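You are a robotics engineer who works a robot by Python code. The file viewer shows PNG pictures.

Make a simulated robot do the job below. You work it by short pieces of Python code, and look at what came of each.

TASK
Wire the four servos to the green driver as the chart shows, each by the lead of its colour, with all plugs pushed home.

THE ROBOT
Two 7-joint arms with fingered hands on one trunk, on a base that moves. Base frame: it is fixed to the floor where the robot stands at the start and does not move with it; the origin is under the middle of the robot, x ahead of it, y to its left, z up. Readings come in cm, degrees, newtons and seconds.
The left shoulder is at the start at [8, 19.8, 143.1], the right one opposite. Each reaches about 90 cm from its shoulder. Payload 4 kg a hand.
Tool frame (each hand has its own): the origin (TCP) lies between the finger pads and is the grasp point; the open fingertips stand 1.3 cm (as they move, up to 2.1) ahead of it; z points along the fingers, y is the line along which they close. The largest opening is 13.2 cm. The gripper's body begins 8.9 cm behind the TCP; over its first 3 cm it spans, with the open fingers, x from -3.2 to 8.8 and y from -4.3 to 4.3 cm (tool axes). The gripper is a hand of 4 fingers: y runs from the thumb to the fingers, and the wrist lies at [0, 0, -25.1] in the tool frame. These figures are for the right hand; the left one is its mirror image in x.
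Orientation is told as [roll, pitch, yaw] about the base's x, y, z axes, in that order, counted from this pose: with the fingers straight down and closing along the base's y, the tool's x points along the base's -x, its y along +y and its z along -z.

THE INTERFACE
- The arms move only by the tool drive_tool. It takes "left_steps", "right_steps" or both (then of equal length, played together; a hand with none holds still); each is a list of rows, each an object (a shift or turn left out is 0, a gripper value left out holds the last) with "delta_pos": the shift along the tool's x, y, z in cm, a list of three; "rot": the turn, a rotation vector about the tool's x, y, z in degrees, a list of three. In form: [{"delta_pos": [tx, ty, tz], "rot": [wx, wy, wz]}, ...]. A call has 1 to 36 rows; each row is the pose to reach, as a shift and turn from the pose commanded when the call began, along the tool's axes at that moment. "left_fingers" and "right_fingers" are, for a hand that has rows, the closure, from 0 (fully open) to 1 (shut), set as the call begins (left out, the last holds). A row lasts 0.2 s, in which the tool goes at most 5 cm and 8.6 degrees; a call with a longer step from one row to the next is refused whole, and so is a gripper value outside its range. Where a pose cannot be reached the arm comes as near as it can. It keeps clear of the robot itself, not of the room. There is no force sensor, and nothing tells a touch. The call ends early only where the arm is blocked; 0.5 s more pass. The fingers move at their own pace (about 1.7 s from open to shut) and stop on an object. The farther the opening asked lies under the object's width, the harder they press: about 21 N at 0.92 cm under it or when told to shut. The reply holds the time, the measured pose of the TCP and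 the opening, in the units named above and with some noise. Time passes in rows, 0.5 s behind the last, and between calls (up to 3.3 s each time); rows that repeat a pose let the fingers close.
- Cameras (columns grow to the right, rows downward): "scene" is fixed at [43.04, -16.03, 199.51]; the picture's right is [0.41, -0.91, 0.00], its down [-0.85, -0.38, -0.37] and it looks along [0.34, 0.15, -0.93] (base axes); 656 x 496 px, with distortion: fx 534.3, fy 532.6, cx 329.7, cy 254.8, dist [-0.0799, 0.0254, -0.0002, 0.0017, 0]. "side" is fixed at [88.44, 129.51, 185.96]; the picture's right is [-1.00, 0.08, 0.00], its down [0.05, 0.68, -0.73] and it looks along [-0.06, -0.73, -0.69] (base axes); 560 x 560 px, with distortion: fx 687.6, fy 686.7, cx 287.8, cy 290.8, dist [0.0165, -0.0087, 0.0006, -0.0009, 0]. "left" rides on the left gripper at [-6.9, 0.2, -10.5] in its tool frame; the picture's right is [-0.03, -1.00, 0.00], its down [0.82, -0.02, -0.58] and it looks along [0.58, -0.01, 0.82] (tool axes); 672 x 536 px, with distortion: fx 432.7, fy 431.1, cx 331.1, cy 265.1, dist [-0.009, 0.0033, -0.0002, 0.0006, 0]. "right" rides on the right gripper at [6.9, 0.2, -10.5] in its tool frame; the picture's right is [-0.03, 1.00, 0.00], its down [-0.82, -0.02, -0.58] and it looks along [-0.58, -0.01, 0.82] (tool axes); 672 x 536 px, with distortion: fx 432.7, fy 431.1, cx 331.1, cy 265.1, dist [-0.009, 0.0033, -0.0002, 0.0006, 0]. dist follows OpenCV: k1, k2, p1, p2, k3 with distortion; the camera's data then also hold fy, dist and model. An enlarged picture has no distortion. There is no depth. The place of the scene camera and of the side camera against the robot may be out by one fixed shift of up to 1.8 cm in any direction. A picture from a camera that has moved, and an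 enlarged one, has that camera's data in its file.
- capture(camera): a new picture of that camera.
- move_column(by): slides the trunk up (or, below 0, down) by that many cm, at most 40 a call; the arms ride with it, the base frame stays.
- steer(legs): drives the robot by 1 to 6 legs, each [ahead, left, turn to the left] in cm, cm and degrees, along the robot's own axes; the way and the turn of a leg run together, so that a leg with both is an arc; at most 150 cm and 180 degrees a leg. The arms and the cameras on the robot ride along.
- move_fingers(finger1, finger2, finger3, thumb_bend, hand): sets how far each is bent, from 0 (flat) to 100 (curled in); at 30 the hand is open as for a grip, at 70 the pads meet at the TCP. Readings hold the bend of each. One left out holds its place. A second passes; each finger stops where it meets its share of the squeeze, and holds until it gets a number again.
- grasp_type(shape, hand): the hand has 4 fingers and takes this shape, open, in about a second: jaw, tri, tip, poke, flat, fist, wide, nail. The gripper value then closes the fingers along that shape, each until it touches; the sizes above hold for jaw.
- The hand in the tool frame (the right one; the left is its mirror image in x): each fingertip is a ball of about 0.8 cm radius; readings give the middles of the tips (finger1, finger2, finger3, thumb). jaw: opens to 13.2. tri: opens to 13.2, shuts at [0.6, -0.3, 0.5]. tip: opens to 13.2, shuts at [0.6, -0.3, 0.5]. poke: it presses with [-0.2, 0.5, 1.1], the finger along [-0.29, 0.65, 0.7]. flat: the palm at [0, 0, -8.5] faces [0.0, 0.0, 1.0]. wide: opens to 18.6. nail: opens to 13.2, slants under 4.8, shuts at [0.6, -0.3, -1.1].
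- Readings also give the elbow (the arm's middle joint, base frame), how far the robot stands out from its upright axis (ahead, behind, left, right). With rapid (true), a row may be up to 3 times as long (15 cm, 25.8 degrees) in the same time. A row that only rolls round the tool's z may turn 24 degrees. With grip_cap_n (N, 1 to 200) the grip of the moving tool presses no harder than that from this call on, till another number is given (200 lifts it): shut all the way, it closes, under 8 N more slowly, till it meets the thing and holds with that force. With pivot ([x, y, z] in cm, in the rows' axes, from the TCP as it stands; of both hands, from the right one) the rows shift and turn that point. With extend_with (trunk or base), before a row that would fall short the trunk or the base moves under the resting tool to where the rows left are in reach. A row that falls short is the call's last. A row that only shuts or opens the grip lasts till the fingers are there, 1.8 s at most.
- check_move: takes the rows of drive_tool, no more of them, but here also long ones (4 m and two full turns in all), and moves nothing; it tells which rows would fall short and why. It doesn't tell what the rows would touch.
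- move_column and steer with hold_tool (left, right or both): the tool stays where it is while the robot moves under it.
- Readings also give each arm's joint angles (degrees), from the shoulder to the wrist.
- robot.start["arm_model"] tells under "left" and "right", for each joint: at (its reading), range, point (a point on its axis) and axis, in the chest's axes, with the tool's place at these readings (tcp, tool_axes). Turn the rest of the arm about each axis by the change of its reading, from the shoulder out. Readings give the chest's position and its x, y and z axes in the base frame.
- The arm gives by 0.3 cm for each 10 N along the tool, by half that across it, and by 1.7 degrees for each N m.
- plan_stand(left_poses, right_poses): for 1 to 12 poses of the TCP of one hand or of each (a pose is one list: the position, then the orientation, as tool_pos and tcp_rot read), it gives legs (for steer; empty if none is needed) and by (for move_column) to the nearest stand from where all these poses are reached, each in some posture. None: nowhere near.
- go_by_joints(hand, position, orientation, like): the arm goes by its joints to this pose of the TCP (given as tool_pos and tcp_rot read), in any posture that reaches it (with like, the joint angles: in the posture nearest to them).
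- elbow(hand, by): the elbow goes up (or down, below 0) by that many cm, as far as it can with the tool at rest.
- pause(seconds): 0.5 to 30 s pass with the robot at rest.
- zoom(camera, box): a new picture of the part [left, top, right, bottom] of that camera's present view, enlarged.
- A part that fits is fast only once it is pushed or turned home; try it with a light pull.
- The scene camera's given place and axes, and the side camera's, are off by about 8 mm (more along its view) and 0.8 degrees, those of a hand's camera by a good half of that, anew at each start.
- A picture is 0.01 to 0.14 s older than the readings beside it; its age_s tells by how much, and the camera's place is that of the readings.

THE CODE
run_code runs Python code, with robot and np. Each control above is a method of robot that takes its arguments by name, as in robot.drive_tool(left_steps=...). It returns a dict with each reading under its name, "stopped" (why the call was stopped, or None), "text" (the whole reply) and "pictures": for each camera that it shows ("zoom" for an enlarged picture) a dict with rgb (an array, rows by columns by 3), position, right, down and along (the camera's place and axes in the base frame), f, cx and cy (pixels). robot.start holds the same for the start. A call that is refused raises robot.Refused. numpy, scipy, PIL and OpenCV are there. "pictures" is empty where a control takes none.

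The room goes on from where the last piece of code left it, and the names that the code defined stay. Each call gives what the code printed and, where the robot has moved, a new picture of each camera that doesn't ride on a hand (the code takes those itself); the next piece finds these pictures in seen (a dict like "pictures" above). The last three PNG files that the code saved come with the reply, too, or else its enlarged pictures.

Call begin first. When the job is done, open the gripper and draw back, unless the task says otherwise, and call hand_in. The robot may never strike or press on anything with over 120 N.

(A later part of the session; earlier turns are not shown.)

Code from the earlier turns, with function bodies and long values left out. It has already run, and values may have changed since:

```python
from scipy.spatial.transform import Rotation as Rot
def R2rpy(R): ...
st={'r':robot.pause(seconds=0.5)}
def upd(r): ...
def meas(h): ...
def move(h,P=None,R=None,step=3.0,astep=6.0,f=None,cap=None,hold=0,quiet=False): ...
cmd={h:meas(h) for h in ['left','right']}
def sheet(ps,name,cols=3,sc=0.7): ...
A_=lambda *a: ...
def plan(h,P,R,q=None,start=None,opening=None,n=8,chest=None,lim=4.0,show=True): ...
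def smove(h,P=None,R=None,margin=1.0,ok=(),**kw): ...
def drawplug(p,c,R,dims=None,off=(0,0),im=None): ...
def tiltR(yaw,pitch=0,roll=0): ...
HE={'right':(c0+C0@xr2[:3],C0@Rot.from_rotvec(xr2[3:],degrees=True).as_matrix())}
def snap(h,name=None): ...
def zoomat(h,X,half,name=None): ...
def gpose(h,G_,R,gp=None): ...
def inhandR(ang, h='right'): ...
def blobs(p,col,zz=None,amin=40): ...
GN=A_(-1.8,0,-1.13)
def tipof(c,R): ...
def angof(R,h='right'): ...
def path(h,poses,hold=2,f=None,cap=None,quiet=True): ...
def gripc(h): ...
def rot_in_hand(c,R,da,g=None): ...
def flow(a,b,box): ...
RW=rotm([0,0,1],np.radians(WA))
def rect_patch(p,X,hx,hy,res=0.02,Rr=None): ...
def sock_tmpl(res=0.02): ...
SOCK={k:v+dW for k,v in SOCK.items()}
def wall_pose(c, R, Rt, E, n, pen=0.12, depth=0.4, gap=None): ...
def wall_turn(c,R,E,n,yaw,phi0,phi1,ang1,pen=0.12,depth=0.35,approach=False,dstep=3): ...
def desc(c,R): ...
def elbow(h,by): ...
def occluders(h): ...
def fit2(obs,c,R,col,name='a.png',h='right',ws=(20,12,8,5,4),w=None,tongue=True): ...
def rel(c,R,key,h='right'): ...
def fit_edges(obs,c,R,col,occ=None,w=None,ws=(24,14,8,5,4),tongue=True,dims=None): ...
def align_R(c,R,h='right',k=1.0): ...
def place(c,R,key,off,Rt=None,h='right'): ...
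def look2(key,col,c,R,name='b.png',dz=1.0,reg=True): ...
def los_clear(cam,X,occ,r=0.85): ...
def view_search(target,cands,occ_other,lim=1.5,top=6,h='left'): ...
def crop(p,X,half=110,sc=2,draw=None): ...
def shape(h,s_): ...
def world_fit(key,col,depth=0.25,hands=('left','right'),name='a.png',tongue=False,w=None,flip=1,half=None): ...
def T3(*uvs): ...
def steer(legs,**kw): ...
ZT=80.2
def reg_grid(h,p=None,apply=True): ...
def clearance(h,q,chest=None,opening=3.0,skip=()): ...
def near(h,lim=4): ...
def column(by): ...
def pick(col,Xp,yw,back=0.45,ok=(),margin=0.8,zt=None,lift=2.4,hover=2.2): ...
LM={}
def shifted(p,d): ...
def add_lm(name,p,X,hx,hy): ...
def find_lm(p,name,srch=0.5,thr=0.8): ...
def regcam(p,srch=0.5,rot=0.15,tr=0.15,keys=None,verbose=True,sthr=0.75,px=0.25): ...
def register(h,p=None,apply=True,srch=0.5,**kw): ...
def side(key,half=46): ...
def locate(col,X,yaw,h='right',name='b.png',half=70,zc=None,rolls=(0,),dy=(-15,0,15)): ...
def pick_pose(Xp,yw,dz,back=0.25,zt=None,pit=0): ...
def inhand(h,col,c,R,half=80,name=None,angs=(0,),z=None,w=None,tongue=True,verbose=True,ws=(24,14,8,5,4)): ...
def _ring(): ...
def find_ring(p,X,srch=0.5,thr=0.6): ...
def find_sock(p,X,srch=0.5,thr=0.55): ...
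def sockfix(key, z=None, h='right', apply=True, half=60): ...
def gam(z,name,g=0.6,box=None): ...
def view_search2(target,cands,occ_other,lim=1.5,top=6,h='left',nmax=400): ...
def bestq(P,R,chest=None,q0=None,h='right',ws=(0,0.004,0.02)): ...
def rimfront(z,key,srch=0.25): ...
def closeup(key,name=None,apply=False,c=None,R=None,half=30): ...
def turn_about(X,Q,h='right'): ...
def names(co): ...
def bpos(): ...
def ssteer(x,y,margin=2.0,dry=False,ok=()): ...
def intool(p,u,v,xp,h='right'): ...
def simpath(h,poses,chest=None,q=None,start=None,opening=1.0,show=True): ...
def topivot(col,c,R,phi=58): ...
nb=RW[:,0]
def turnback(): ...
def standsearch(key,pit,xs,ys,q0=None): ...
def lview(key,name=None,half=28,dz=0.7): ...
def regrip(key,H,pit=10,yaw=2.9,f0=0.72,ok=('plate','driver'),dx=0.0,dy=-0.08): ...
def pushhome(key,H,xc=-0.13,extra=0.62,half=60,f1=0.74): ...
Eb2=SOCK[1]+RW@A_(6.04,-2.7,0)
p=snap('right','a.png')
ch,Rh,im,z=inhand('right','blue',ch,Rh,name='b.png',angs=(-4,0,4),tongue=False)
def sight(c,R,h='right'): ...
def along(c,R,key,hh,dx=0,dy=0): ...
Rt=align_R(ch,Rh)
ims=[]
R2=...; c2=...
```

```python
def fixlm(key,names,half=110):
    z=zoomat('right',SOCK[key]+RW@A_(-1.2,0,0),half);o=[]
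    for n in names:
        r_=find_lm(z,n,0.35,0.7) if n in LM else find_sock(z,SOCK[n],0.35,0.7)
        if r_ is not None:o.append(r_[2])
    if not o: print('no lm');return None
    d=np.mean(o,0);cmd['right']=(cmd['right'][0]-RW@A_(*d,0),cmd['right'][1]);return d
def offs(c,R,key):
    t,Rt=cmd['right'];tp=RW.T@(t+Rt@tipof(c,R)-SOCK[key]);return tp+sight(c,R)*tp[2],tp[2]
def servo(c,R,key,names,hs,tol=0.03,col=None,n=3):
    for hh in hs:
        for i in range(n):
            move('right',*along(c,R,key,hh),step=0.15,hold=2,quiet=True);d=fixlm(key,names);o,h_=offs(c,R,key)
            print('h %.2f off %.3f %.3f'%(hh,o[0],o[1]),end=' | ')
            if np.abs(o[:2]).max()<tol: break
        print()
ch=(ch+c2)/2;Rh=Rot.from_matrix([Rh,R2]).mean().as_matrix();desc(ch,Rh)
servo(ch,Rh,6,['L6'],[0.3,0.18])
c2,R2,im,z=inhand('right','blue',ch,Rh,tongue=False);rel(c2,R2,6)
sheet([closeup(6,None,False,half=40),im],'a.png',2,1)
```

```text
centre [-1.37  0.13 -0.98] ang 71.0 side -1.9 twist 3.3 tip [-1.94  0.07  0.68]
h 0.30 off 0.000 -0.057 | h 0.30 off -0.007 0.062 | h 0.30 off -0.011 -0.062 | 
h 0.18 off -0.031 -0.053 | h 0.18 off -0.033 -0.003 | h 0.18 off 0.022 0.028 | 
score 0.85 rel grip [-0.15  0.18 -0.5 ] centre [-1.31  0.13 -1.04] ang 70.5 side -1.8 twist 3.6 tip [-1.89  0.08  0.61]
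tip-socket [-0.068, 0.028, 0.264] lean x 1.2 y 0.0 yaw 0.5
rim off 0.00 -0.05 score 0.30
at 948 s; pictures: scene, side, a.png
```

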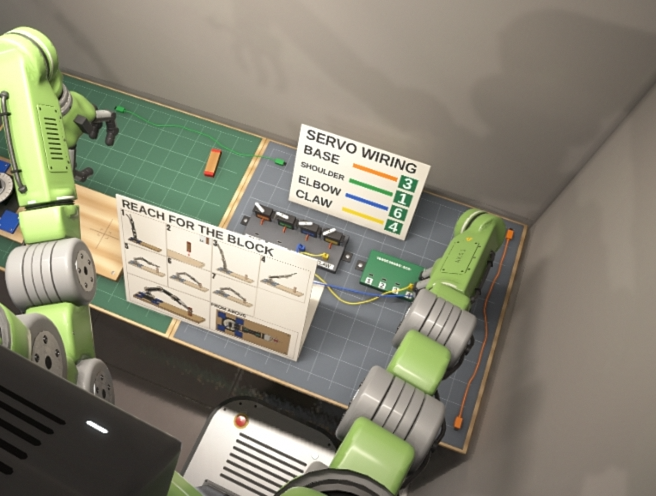

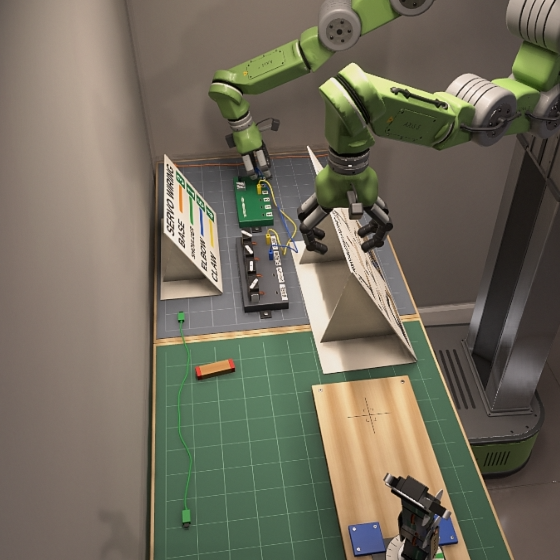

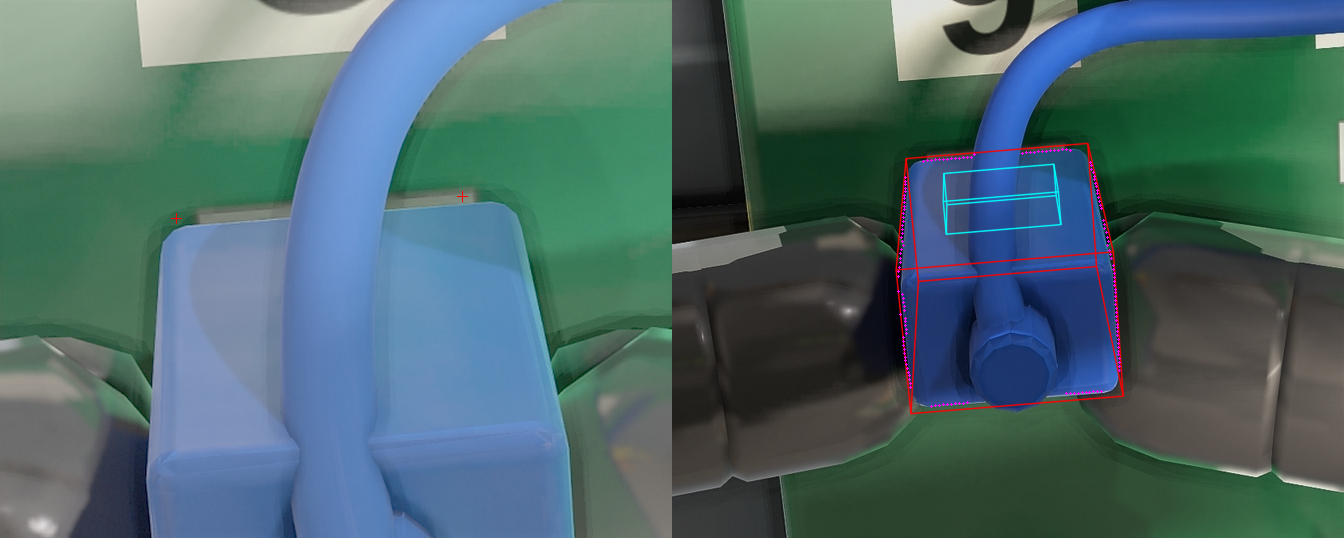

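```python
def stepdown(c,R,key,names,dh,gain=0.6):
    o,h_=offs(c,R,key);d=sight(c,R)
    move('right',cmd['right'][0]+RW@(d*dh-gain*A_(o[0],o[1],0)),step=0.1,hold=2,quiet=True)
    fixlm(key,names);o,h_=offs(c,R,key);print('h %.2f off %.3f %.3f'%(h_,o[0],o[1]),'meas err',(meas('right')[0]-cmd['right'][0]).round(2))
ims=[]
for dh in (0.12,0.12):
    stepdown(ch,Rh,6,['L6',5],dh)
    c2,R2,im,z=inhand('right','blue',ch,Rh,tongue=False);ims+=[closeup(6,None,False,half=40),im]
sheet(ims,'a.png',2,1)
```

```text
h 0.06 off 0.007 0.018 meas err [-0.16 -0.1   0.32]
score 0.85 rel grip [-0.12  0.18 -0.49] centre [-1.33  0.13 -1.03] ang 70.6 side -1.9 twist 3.7 tip [-1.91  0.07  0.62]
rim off -0.02 0.17 score 0.25
h -0.06 off -0.089 0.016 meas err [-0.05  0.07  0.33]
score 0.87 rel grip [-0.18  0.18 -0.5 ] centre [-1.3   0.13 -1.07] ang 70.1 side -1.7 twist 3.7 tip [-1.89  0.08  0.58]
rim off -0.09 -0.04 score 0.28
at 950 s; pictures: scene, side, a.png
```

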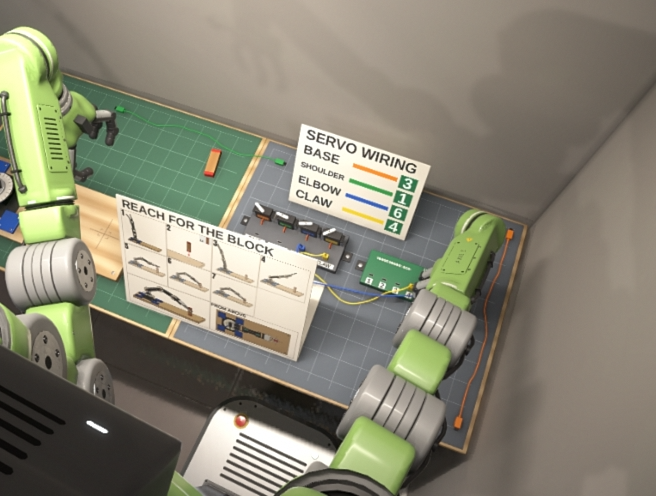

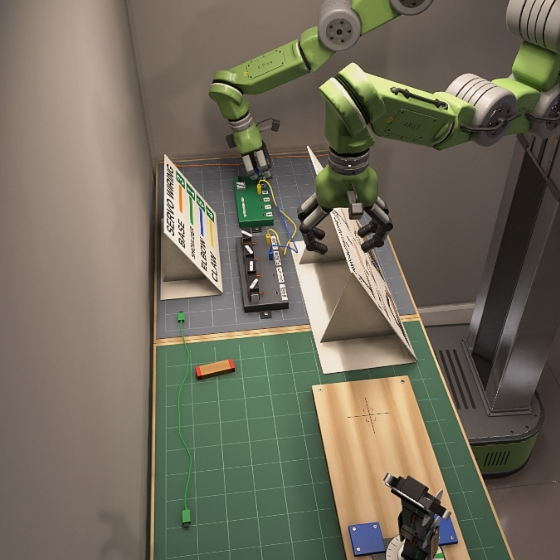

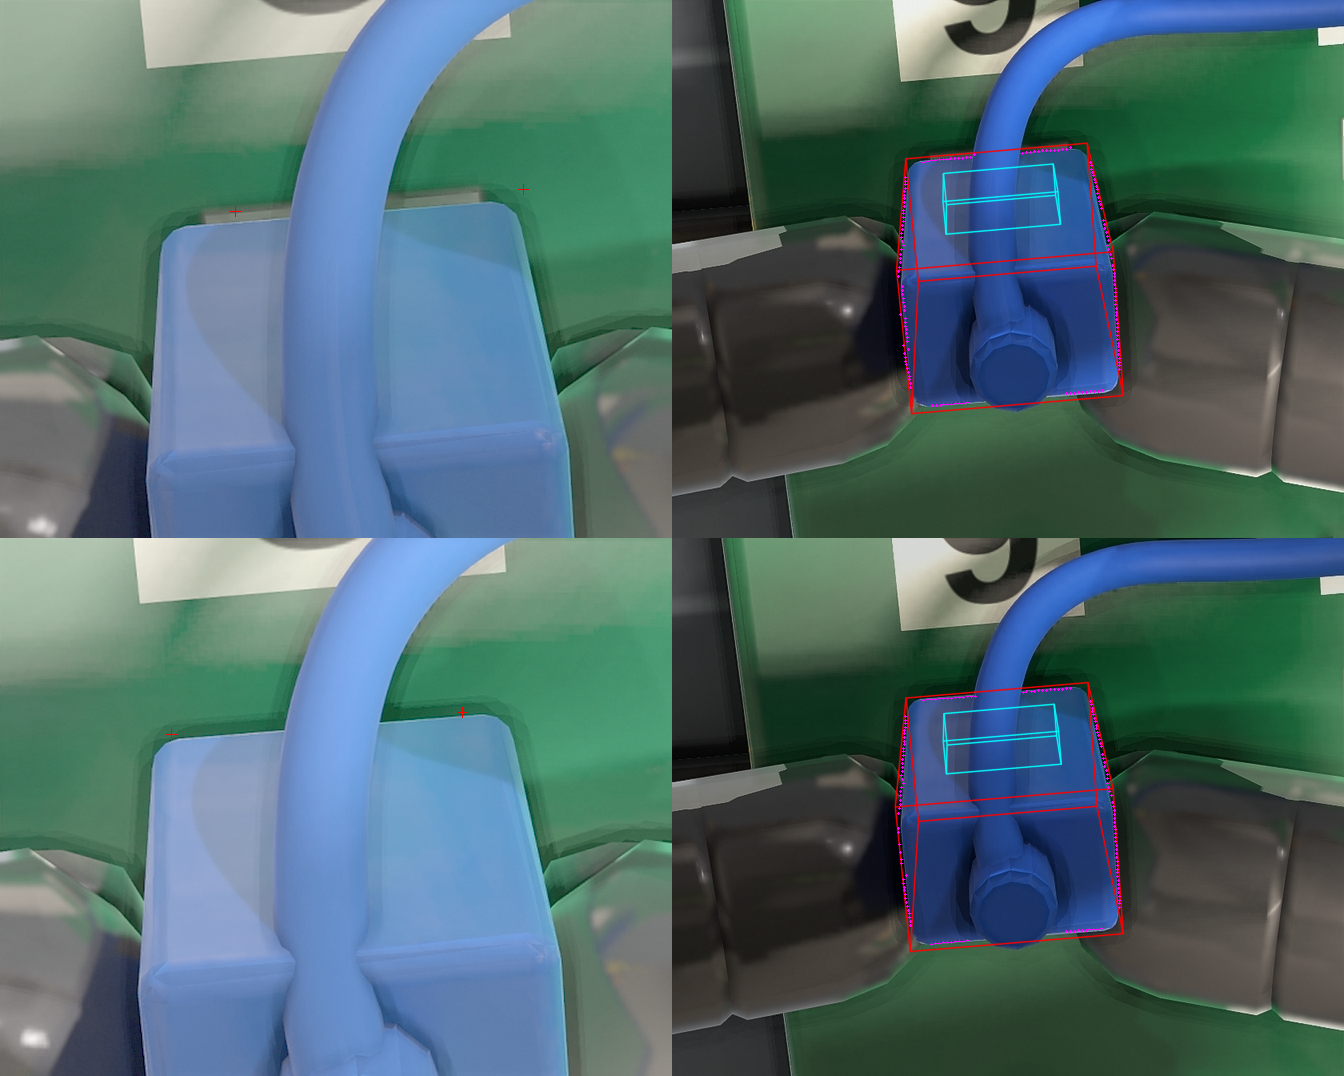

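```python
def pixpos(c,R):
    # image-plane coordinates (cm at plug distance) of tip and rear of the in-hand plug
    cp,C=HE['right'];o=[]
    for X in (tipof(c,R),c-R[:,0]*1.1):
        d=C.T@(X-cp);o+=list(d[:2]/d[2]*13)
    return np.array(o)
ref=pixpos(c2,R2)
stepdown(ch,Rh,6,['L6',5],0.0,gain=0.8)
ims=[]
for dh in (0.1,0.1,0.1):
    o,h_=offs(ch,Rh,6)
    if np.abs(o[:2]).max()>0.04: stepdown(ch,Rh,6,['L6',5],0.0,gain=0.7)
    stepdown(ch,Rh,6,['L6',5],dh)
    c2,R2,im,z=inhand('right','blue',ch,Rh,tongue=False);dd=pixpos(c2,R2)-ref;print('   shift',dd.round(3));ims+=[closeup(6,None,False,half=40),im]
    if np.abs(dd).max()>0.04: break
sheet(ims[-4:],'a.png',2,1)
```

```text
h -0.06 off -0.094 0.018 meas err [-0.05  0.07  0.33]
h -0.06 off -0.095 0.018 meas err [-0.05  0.07  0.33]
h -0.16 off -0.138 0.080 meas err [-0.11  0.06  0.39]
score 0.86 rel grip [-0.17  0.18 -0.5 ] centre [-1.3   0.13 -1.07] ang 70.1 side -1.7 twist 3.7 tip [-1.89  0.08  0.58]
   shift [-0. -0. -0.  0.]
rim off -0.14 0.04 score 0.24
h -0.16 off -0.059 0.013 meas err [-0.1   0.12  0.31]
h -0.26 off -0.076 0.007 meas err [-0.24 -0.01  0.45]
score 0.83 rel grip [-0.14  0.18 -0.5 ] centre [-1.31  0.11 -0.99] ang 65.8 side -2.5 twist 6.0 tip [-2.02  0.04  0.61]
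   shift [-0.04  0.08 -0.   -0.14]
rim off -0.03 -0.06 score 0.20
at 954 s; pictures: scene, side, a.png
```

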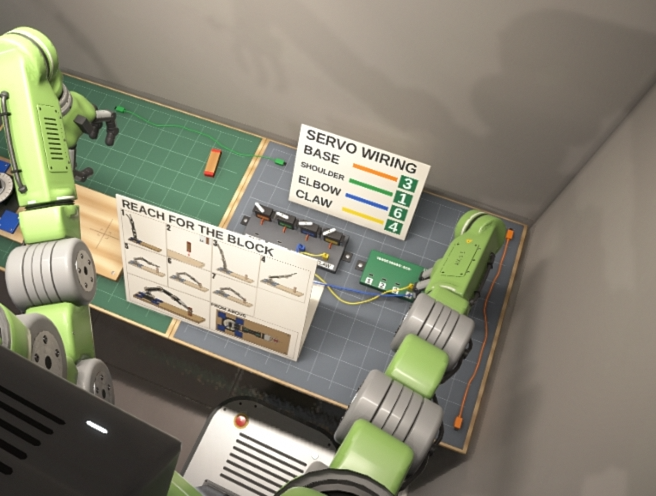

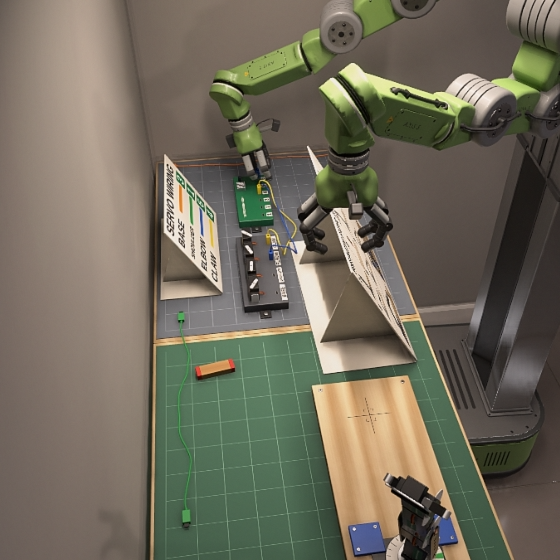

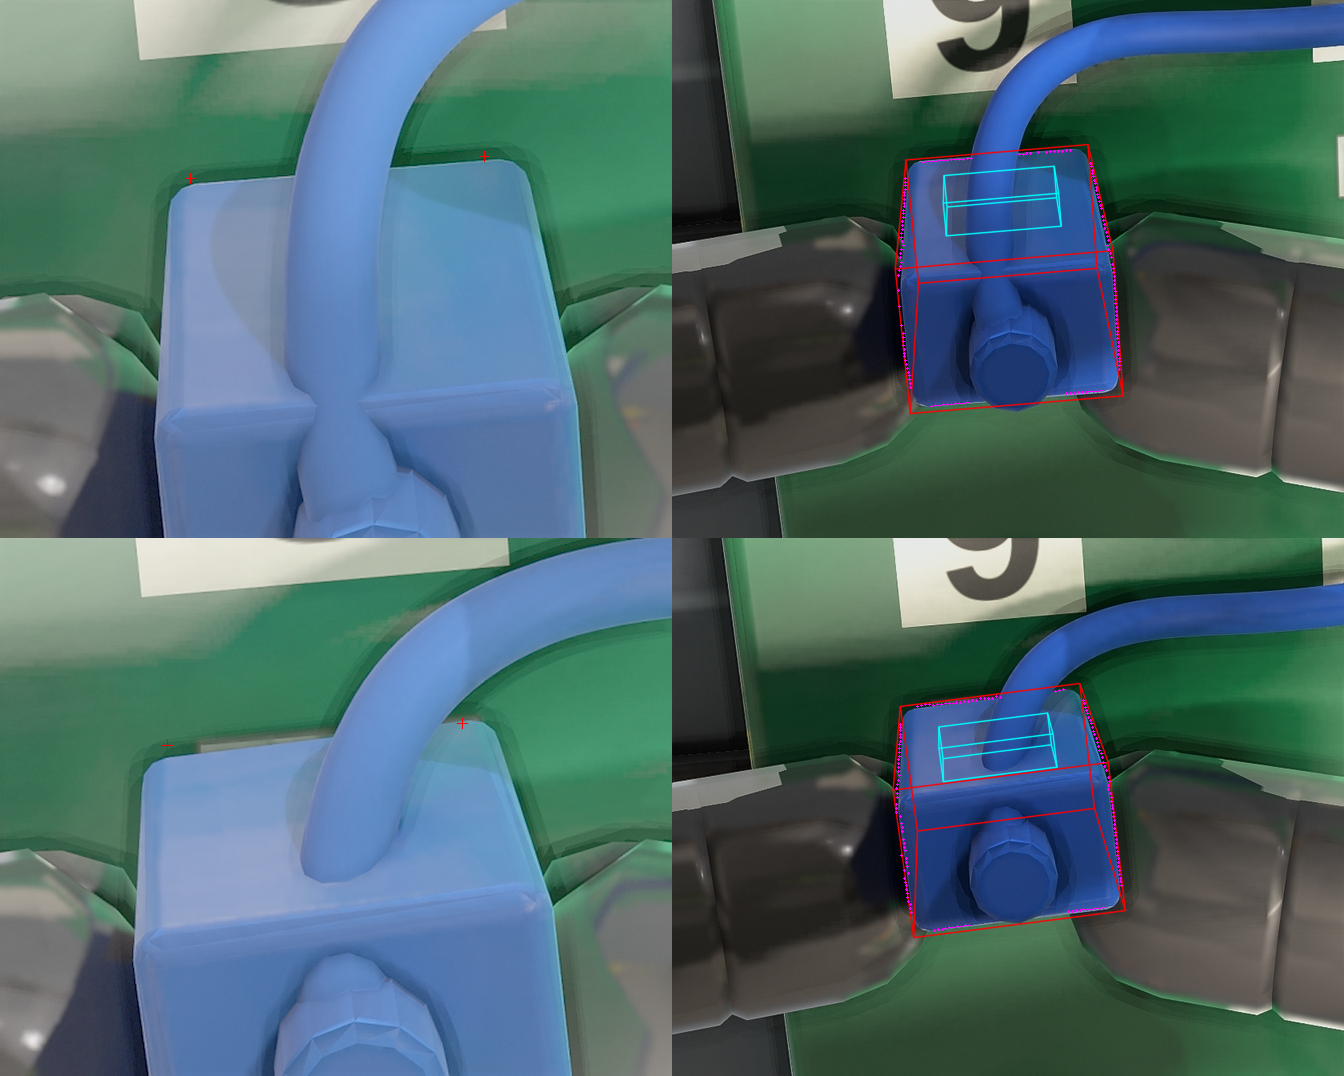

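```python
ch,Rh=c2,R2
z=side(6,half=16);im=(255*(z['rgb']/255.)**0.7).astype(np.uint8)
t,Rt=cmd['right'];z2=dict(z);z2['rgb']=im
sheet([im,drawplug(z2,t+Rt@ch,Rt@Rh)],'a.png',2,1)
p=snap('right','b.png');print(regcam(p,0.5,rot=0.1,tr=0.4)[2]);rel(ch,Rh,6);print(st['r']['right_joint angles'],st['r']['chest position'],st['r']['right_fingertips'])
```

```text
reg [5] shift [ 0.07  0.08  0.04 -0.    0.    0.  ] res 0.0
[ 0.07  0.08  0.04 -0.    0.    0.  ]
tip-socket [0.11, -0.039, -0.218] lean x 5.9 y -1.0 yaw 2.7
[7.1, 52.8, -4.4, 17.8, 148.9, 101.2, 51.9] [28.32, 0.05, 142.17] [[1.81, 2.88, -0.17], [-1.8, 1.14, -1.01], [-1.87, -1.18, -1.15], [1.92, -2.79, -0.48]]
at 954 s; pictures: a.png, b.png
```

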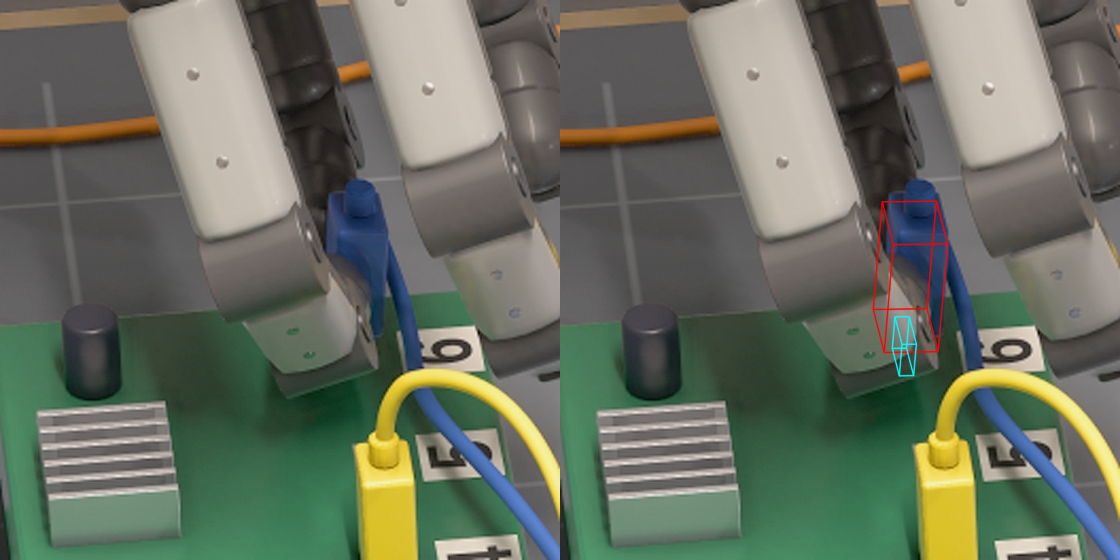

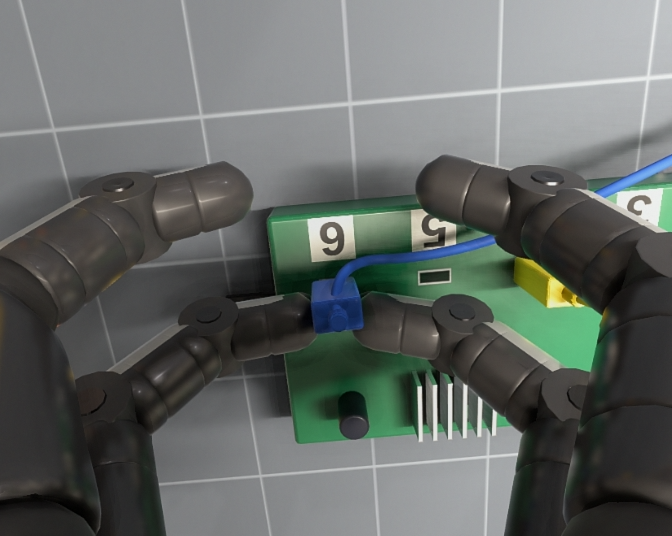

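```python
move('right',cmd['right'][0]+[0,0,1.2],step=0.3,quiet=True)
smove('right',cmd['right'][0]+[-4.5,1.0,4.0],step=1,quiet=True,ok=('driver',))
ssteer(32,-2)
r=st['r'];print(r['trunk travel left (down, up)'])
if r['trunk travel left (down, up)'][1]>0.3: column(r['trunk travel left (down, up)'][1])
p=snap('right','a.png');register('right',p,srch=0.9,tr=0.5,rot=0.3)
ch,Rh,im,z=inhand('right','blue',ch,Rh,name='b.png',angs=(-4,0,4),tongue=False);rel(ch,Rh,6)
Ef=SOCK[6]+RW@A_(-2.3,0,0);nf=-RW[:,0]
Rt=tiltR(2.9,22);plan('right',wall_pose(ch,Rh,Rt,Ef,nf,-0.5,0.45),Rt)
```

```text
{}
base [31.8, -2.47, -0.2] L [77.19, 41.97, 115.46] R [82.28, -26.59, 89.01] [2.3, 17.7, -0.1] chest [32.28, -2.1, 141.59]
[-82.6, 1.4]
chest [32.3, -2.12, 143.03] [-84.0, 0.0] [array([-0.24,  0.03,  0.08]), array([-0.29,  0.1 ,  0.19])]
reg ['L6', 'txt2'] shift [-0.1   0.03  0.11  0.01 -0.01 -0.05] res 0.0
score 0.81 rel grip [-0.05  0.21 -0.51] centre [-1.33  0.1  -0.88] ang 64.5 side -2.9 twist 10.2 tip [-2.08  0.01  0.69]
tip-socket [-0.827, -1.241, 6.753] lean x 7.7 y -1.3 yaw 5.9
plan right ikerr 0.00 [  4.  28.   8.  42. 134. 124.  40.] {'driver': (0.5, 'finger', np.float64(1.0)), 'table': (2.7, 'finger', np.float64(1.0))}
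at 962 s; pictures: scene, side, a.png, b.png
```

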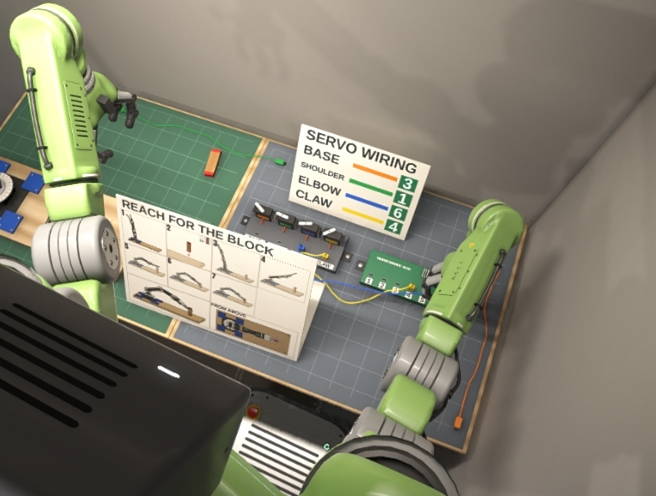

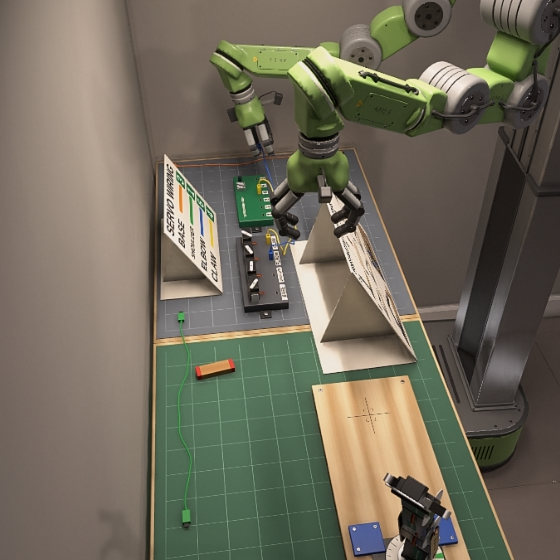

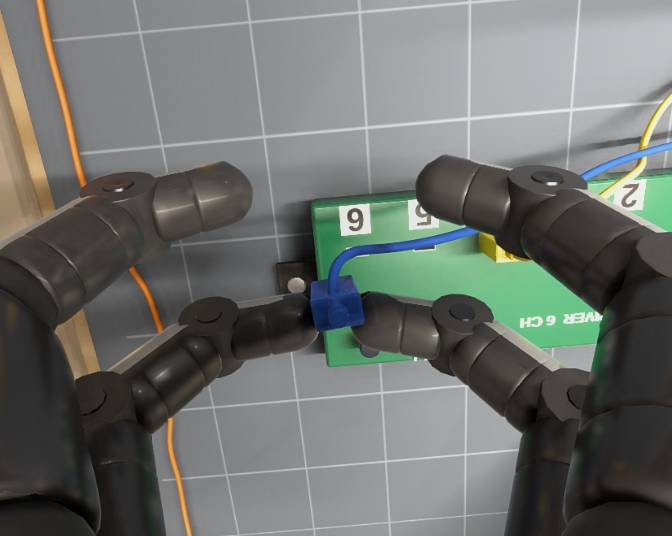

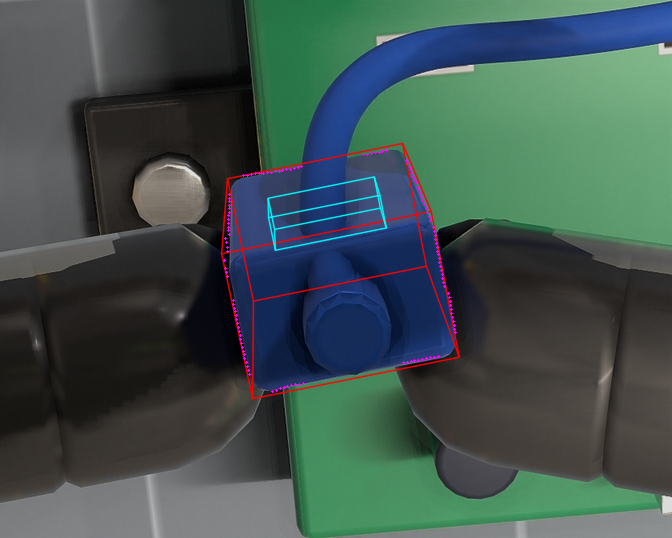

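```python
Rt=tiltR(-5,3);T_=A_(76,-21,ZT)
def tipP(c,R,Rt,X): return X-Rt@tipof(c,R)
smove('right',tipP(ch,Rh,Rt,T_+[0,0,6]),Rt,step=2.5,quiet=True)
move('right',tipP(ch,Rh,Rt,T_+[0,0,0.5]),Rt,step=1.5,quiet=True)
poses=[];a0=angof(Rh);Rf=inhandR(180-a0)
for s_ in np.linspace(0,1,9):
    c2,R2=rot_in_hand(ch,Rf,-(a0-12)*s_);Rt=tiltR(-5,3*(1-s_));P=tipP(c2,R2,Rt,T_+[0,0,0.05+0.1*s_]);P[2]=max(P[2],ZT+0.72-1.13);poses.append((P,Rt))
path('right',poses,quiet=False)
i1=snap('right')['rgb']
move('right',f=0.8,hold=6,quiet=True);move('right',cmd['right'][0]+[0,0,4],step=1,hold=2,quiet=True)
p=snap('right');sheet([i1,p['rgb']],'a.png',2,1);print(blobs(p,'blue'))
```

```text
right [ 73.03 -20.73  80.59] err [0.44 0.07 0.48]
[(array([ 73.51, -21.49,  80.67]), 2883)]
at 972 s; pictures: scene, side, a.png
```

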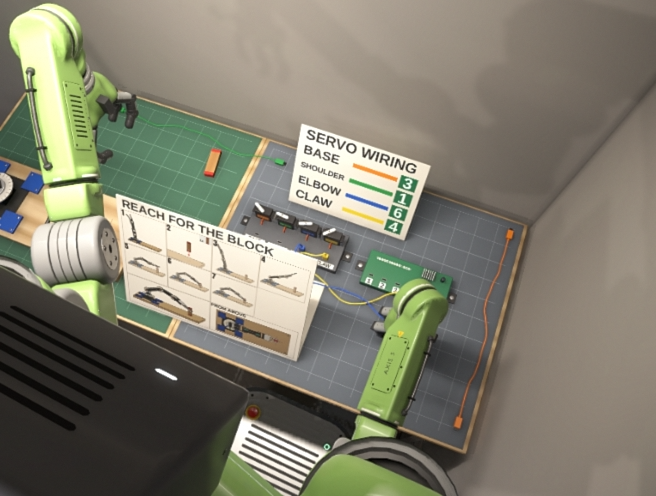

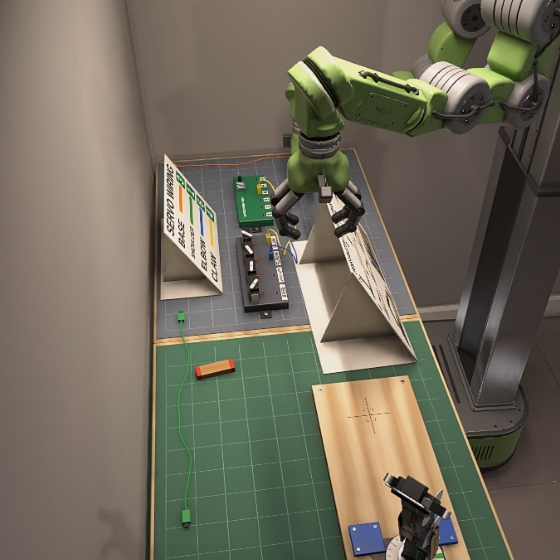

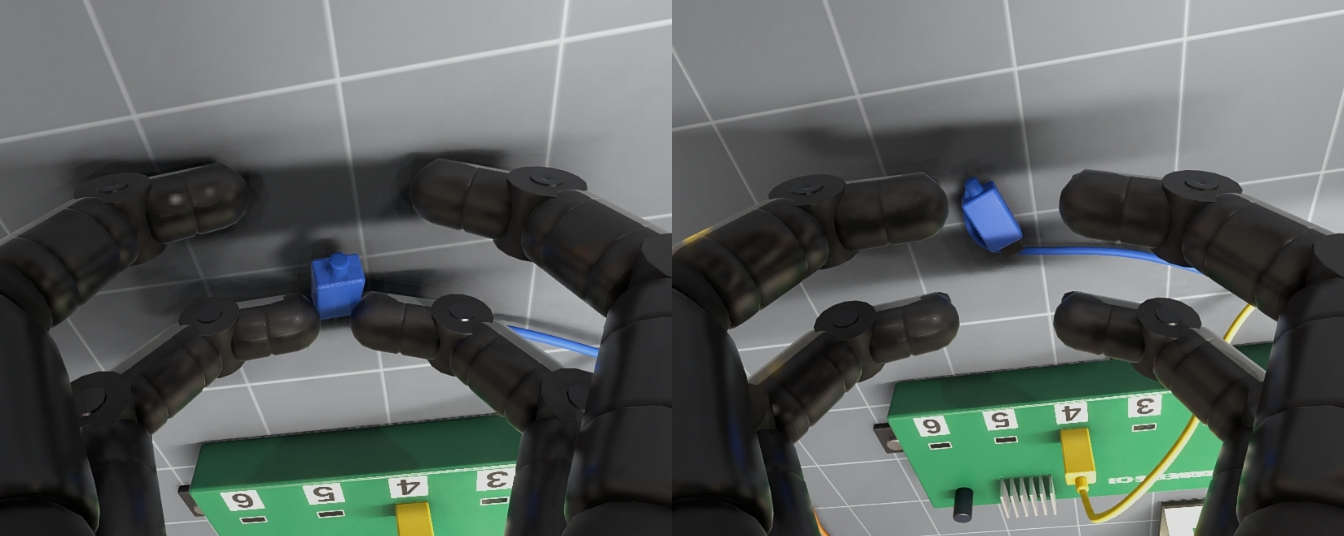

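```python
X=A_(73.5,-21.5,ZT+.5)
smove('right',*pick_pose(X+[0.5,0.2,0],22,3.0,0.45),f=0.72,step=1.5,hold=4)
p=snap('right','a.png');reg_grid('right',p)
Xb,yw=locate('blue',X,22,rolls=(0,-20,20,90),half=60)
z=zoomat('right',Xb,60);gam(z,'c.png',0.6)
```

```text
right [ 72.12 -22.13  82.71] [0.2, 0.3, 21.9] err [0.21 0.01 0.02] 0.37 open 3.51 q [0.5, -13.7, 20.1, 85.6, 143.2, 112.7, 30.6]
   near {'table': (2.9, 'finger')}
grid None 3
locate score 0.82 [ 73.42 -21.3   80.82] yaw 21.3 roll -7.2 pitch -0.0
at 974 s; pictures: scene, side, a.png, b.png, c.png
```

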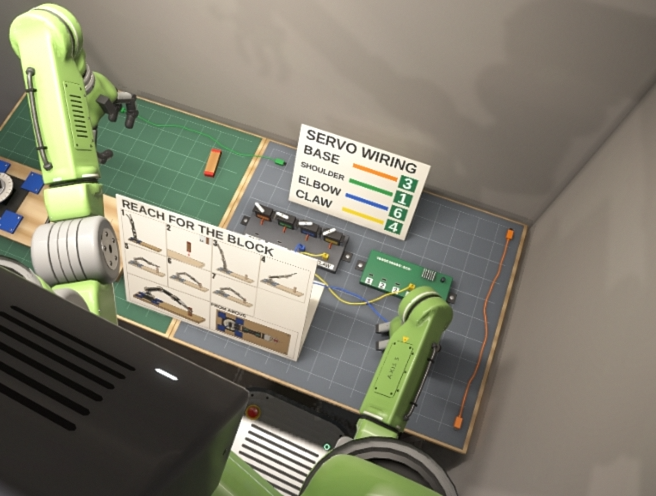

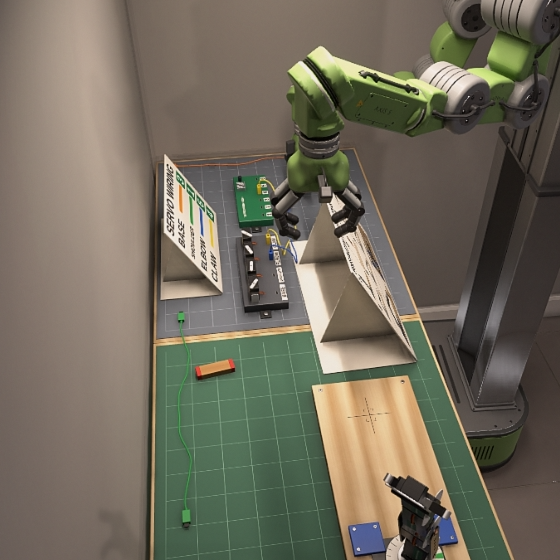

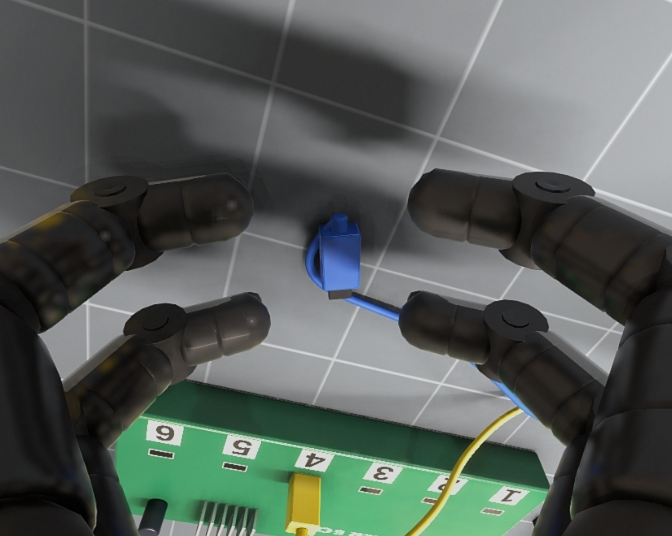

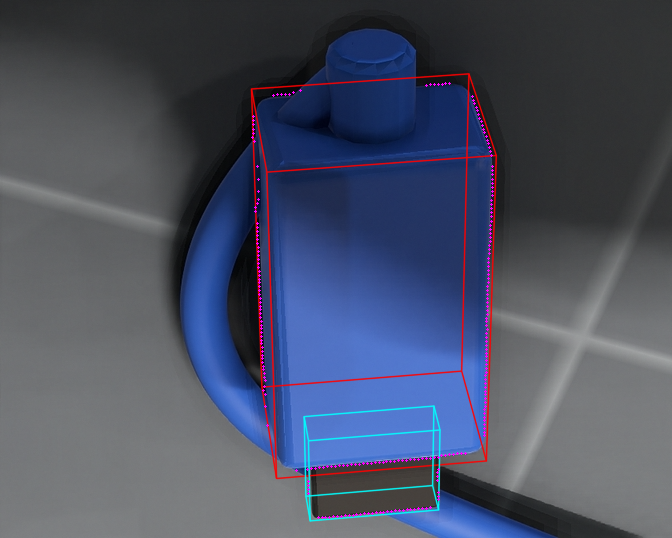

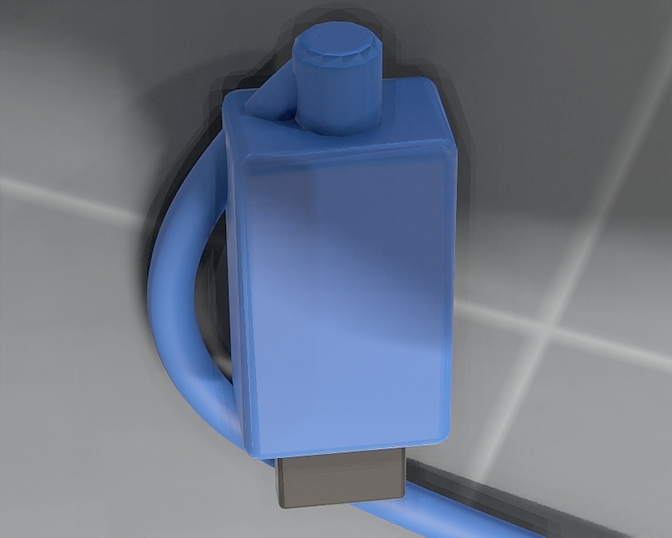

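```python
register('right')
Xb,yw=locate('blue',Xb,21.3,rolls=(-7,),half=60,dy=(0,))
move('right',*pick_pose(Xb,yw,1.2,0.45),f=0.79,hold=3,quiet=True)
move('right',*pick_pose(Xb,yw,0,0.45),step=0.5,hold=2)
move('right',f=0.96,cap=5,hold=10,quiet=True);print(st['r']['right_fingertips'])
move('right',cmd['right'][0]+[0,0,5],step=0.8,hold=2,quiet=True)
ch,Rh,im,z=inhand('right','blue',GN+[-0.45,0,0.2],inhandR(180),name='a.png',angs=(-6,0,6));p=snap('right','c.png')
```

```text
reg [1, 3, 5, 6, 'L1', 'L3', 'L4', 'L5', 'L6'] shift [ 0.22 -0.07 -0.13 -0.02  0.17 -0.07] res 1.0
locate score 0.82 [ 73.63 -21.36  80.72] yaw 21.2 roll -7.2 pitch -0.1
right [ 71.36 -22.14  79.9 ] [0.2, -0.2, 21.4] err [-0.17  0.03  0.21] 0.33 open 2.73 q [0.6, -12.7, 16.6, 83.3, 147.0, 105.3, 34.7]
[[1.83, 1.0, -1.16], [-1.84, 1.22, -1.03], [-1.79, -1.34, -1.0], [1.86, -1.01, -1.05]]
score 0.98 rel grip [ 0.51  0.04 -0.33] centre [-2.31  0.05 -0.69] ang 0.8 side -1.0 twist -0.1 tip [-4.06  0.02 -0.66]
at 981 s; pictures: scene, side, b.png, a.png, c.png
```

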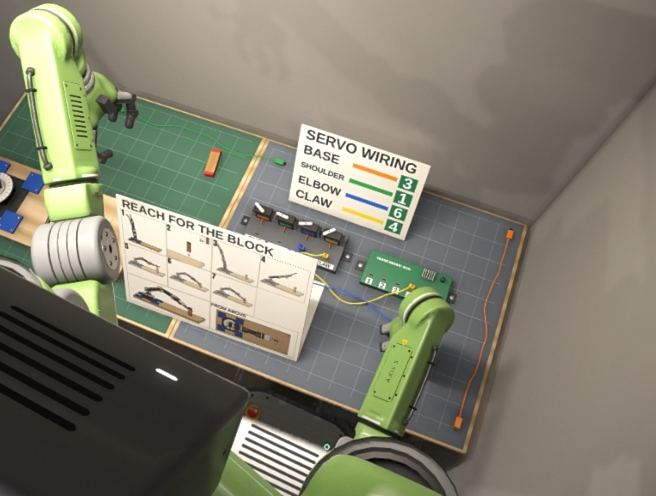

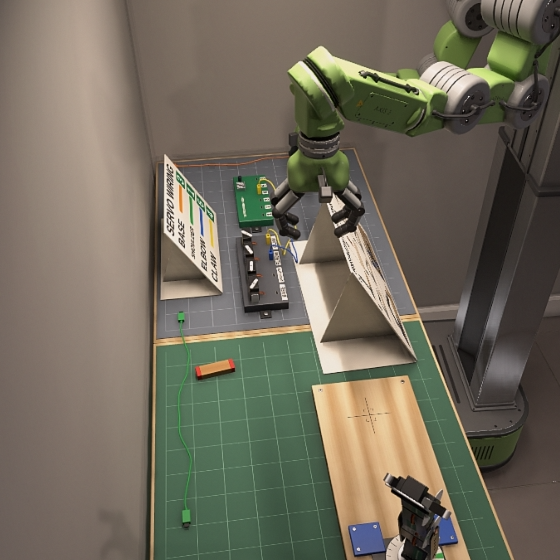

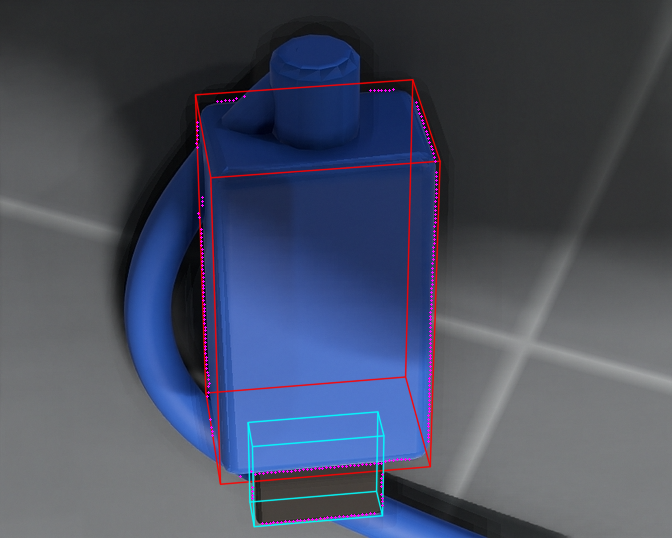

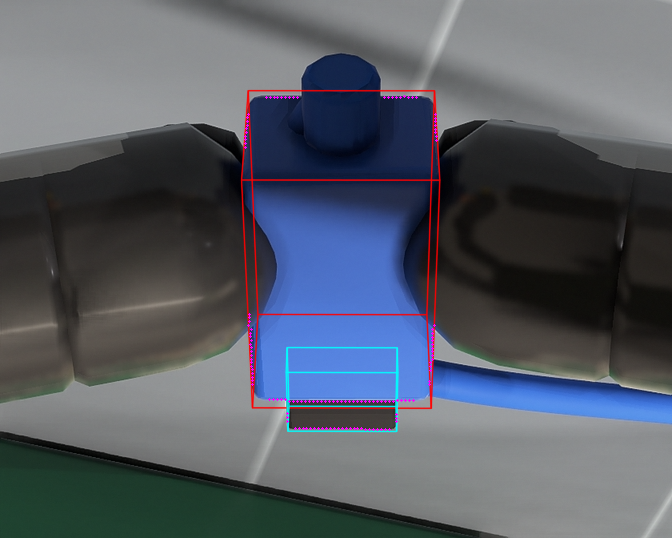

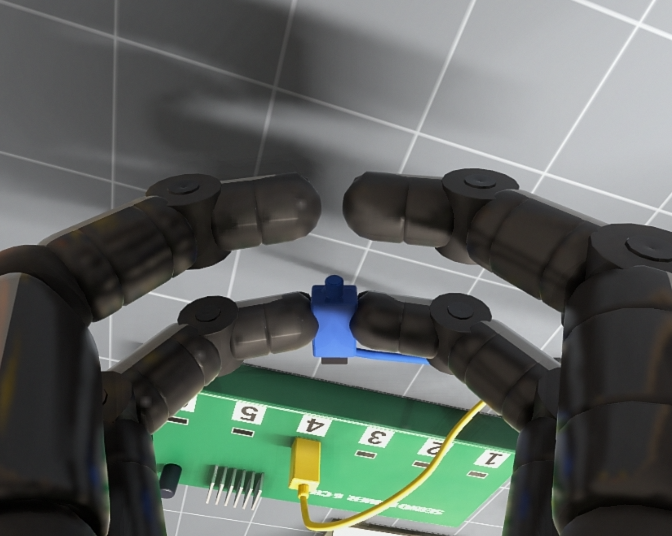

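```python
def simpivot(c,E,chest=None,phi=56):
    R_=inhandR(180);ps=[]
    for G_,yw_,pt in [((80,-15,92),60,0),((85,-12,95),100,0),((86,-11.5,93),140,25),((87.5,-11,89),182.9,phi)]:
        Rt=tiltR(yw_,pt);ps.append((gpose('right',G_,Rt,GN),Rt))
    for a,ph in ((0,phi),(38,52),(78,24)):
        c2,R2=rot_in_hand(c,R_,a);Rt=tiltR(182.9,ph);ps.append((wall_pose(c2,R2,Rt,E,nb,0.1,0.5),Rt))
    simpath('right',ps,chest)
simpivot(ch,Eb2)
```

```text
plan right ikerr 0.00 [ -8.  -6.  32.  77. 134. 129.  -9.] {}
plan right ikerr 0.00 [-10.   6.  34.  62. 134. 129. -46.] {}
plan right ikerr 0.00 [-22.  -1.  33.  67. 125. 106. -63.] {}
plan right ikerr 0.00 [-19. -17.  22.  79. 145.  37. -69.] {'card': (2.7, 'wrist', np.float64(0.5))}
plan right ikerr 0.00 [-16.  -5.  14.  65. 144.  26. -62.] {'driver': (0.9, 'finger', np.float64(1.0)), 'sink': (2.5, 'finger', np.float64(1.0)), 'table': (3.0, 'finger', np.float64(1.0))}
plan right ikerr 0.00 [-16.  -7.  18.  67. 149.  33. -70.] {'driver': (0.9, 'finger', np.float64(0.5)), 'sink': (2.5, 'finger', np.float64(0.25)), 'table': (3.0, 'finger', np.float64(0.25))}
plan right ikerr 0.00 [-13.   4.  25.  55. 155.  72. -98.] {'driver': (0.8, 'finger', np.float64(1.0)), 'sink': (2.9, 'finger', np.float64(0.25)), 'table': (3.0, 'finger', np.float64(1.0))}
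at 981 s; pictures: none, as the robot has not moved
```

```python
for G_,yw_,pt in [((78,-17,91),50,0),((84,-12,95),100,0)]:
    Rt=tiltR(yw_,pt);smove('right',gpose('right',G_,Rt,GN),Rt,step=2,quiet=True)
ch,Rh=topivot('blue',ch,Rh,56)
upd(robot.move_fingers(finger1=49,hand='right'))
Rt=tiltR(182.9,56)
smove('right',gpose('right',(92.5,-10,86),Rt,GN),Rt,step=1.2,ok=('driver',),quiet=True)
smove('right',gpose('right',(92.5,-11.8,85),Rt,GN),Rt,step=0.7,hold=1,ok=('driver',),quiet=True)
Rh=inhandR(180-angof(Rh));P=wall_pose(ch,Rh,Rt,Eb2,nb,-0.45,0.55)
smove('right',P,Rt,step=0.5,hold=2,ok=('driver','table'),margin=0.7)
p=snap('right','c.png');register('right',p,apply=False)
ch,Rh,im,z=inhand('right','blue',ch,Rh,name='b.png',angs=(-6,0,6))
```

```text
right [ 89.33 -10.9   90.1 ] [-0.2, 56.5, -177.1] err [-0.11  0.    0.24] 0.54 open 0.59 q [-19.2, -17.0, 21.3, 80.3, 144.8, 36.9, -68.0]
[[1.8, 1.75, -0.78], [-1.79, 1.19, -1.11], [-1.83, -1.17, -0.99], [1.86, -2.61, -0.37]]
reg [1, 2, 3, 'L1', 'L2', 'L3'] shift [ 0.14  0.04  0.14  0.   -0.    0.11] res 1.1
[ 0.14  0.04  0.14  0.   -0.    0.11]
score 0.95 rel grip [ 0.53  0.04 -0.39] centre [-2.34  0.05 -0.66] ang 0.8 side -0.2 twist -0.1 tip [-4.09  0.04 -0.63]
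right [ 93.31 -11.42  84.99] [-0.3, 56.4, -177.0] err [-0.27  0.04  0.11] 0.56 open 3.76 q [-16.1, -4.2, 13.9, 65.2, 143.7, 25.2, -60.9]
   near {'driver': (1.1, 'finger'), 'sink': (2.0, 'finger')}
reg ['txt2'] shift [ 0.03  0.05 -0.01  0.   -0.    0.  ] res 0.0
score 0.96 rel grip [ 0.49  0.01 -0.29] centre [-2.32  0.04 -0.68] ang 0.0 side 0.0 twist -0.9 tip [-4.07  0.04 -0.68]
at 997 s; pictures: scene, side, a.png, c.png, b.png
```

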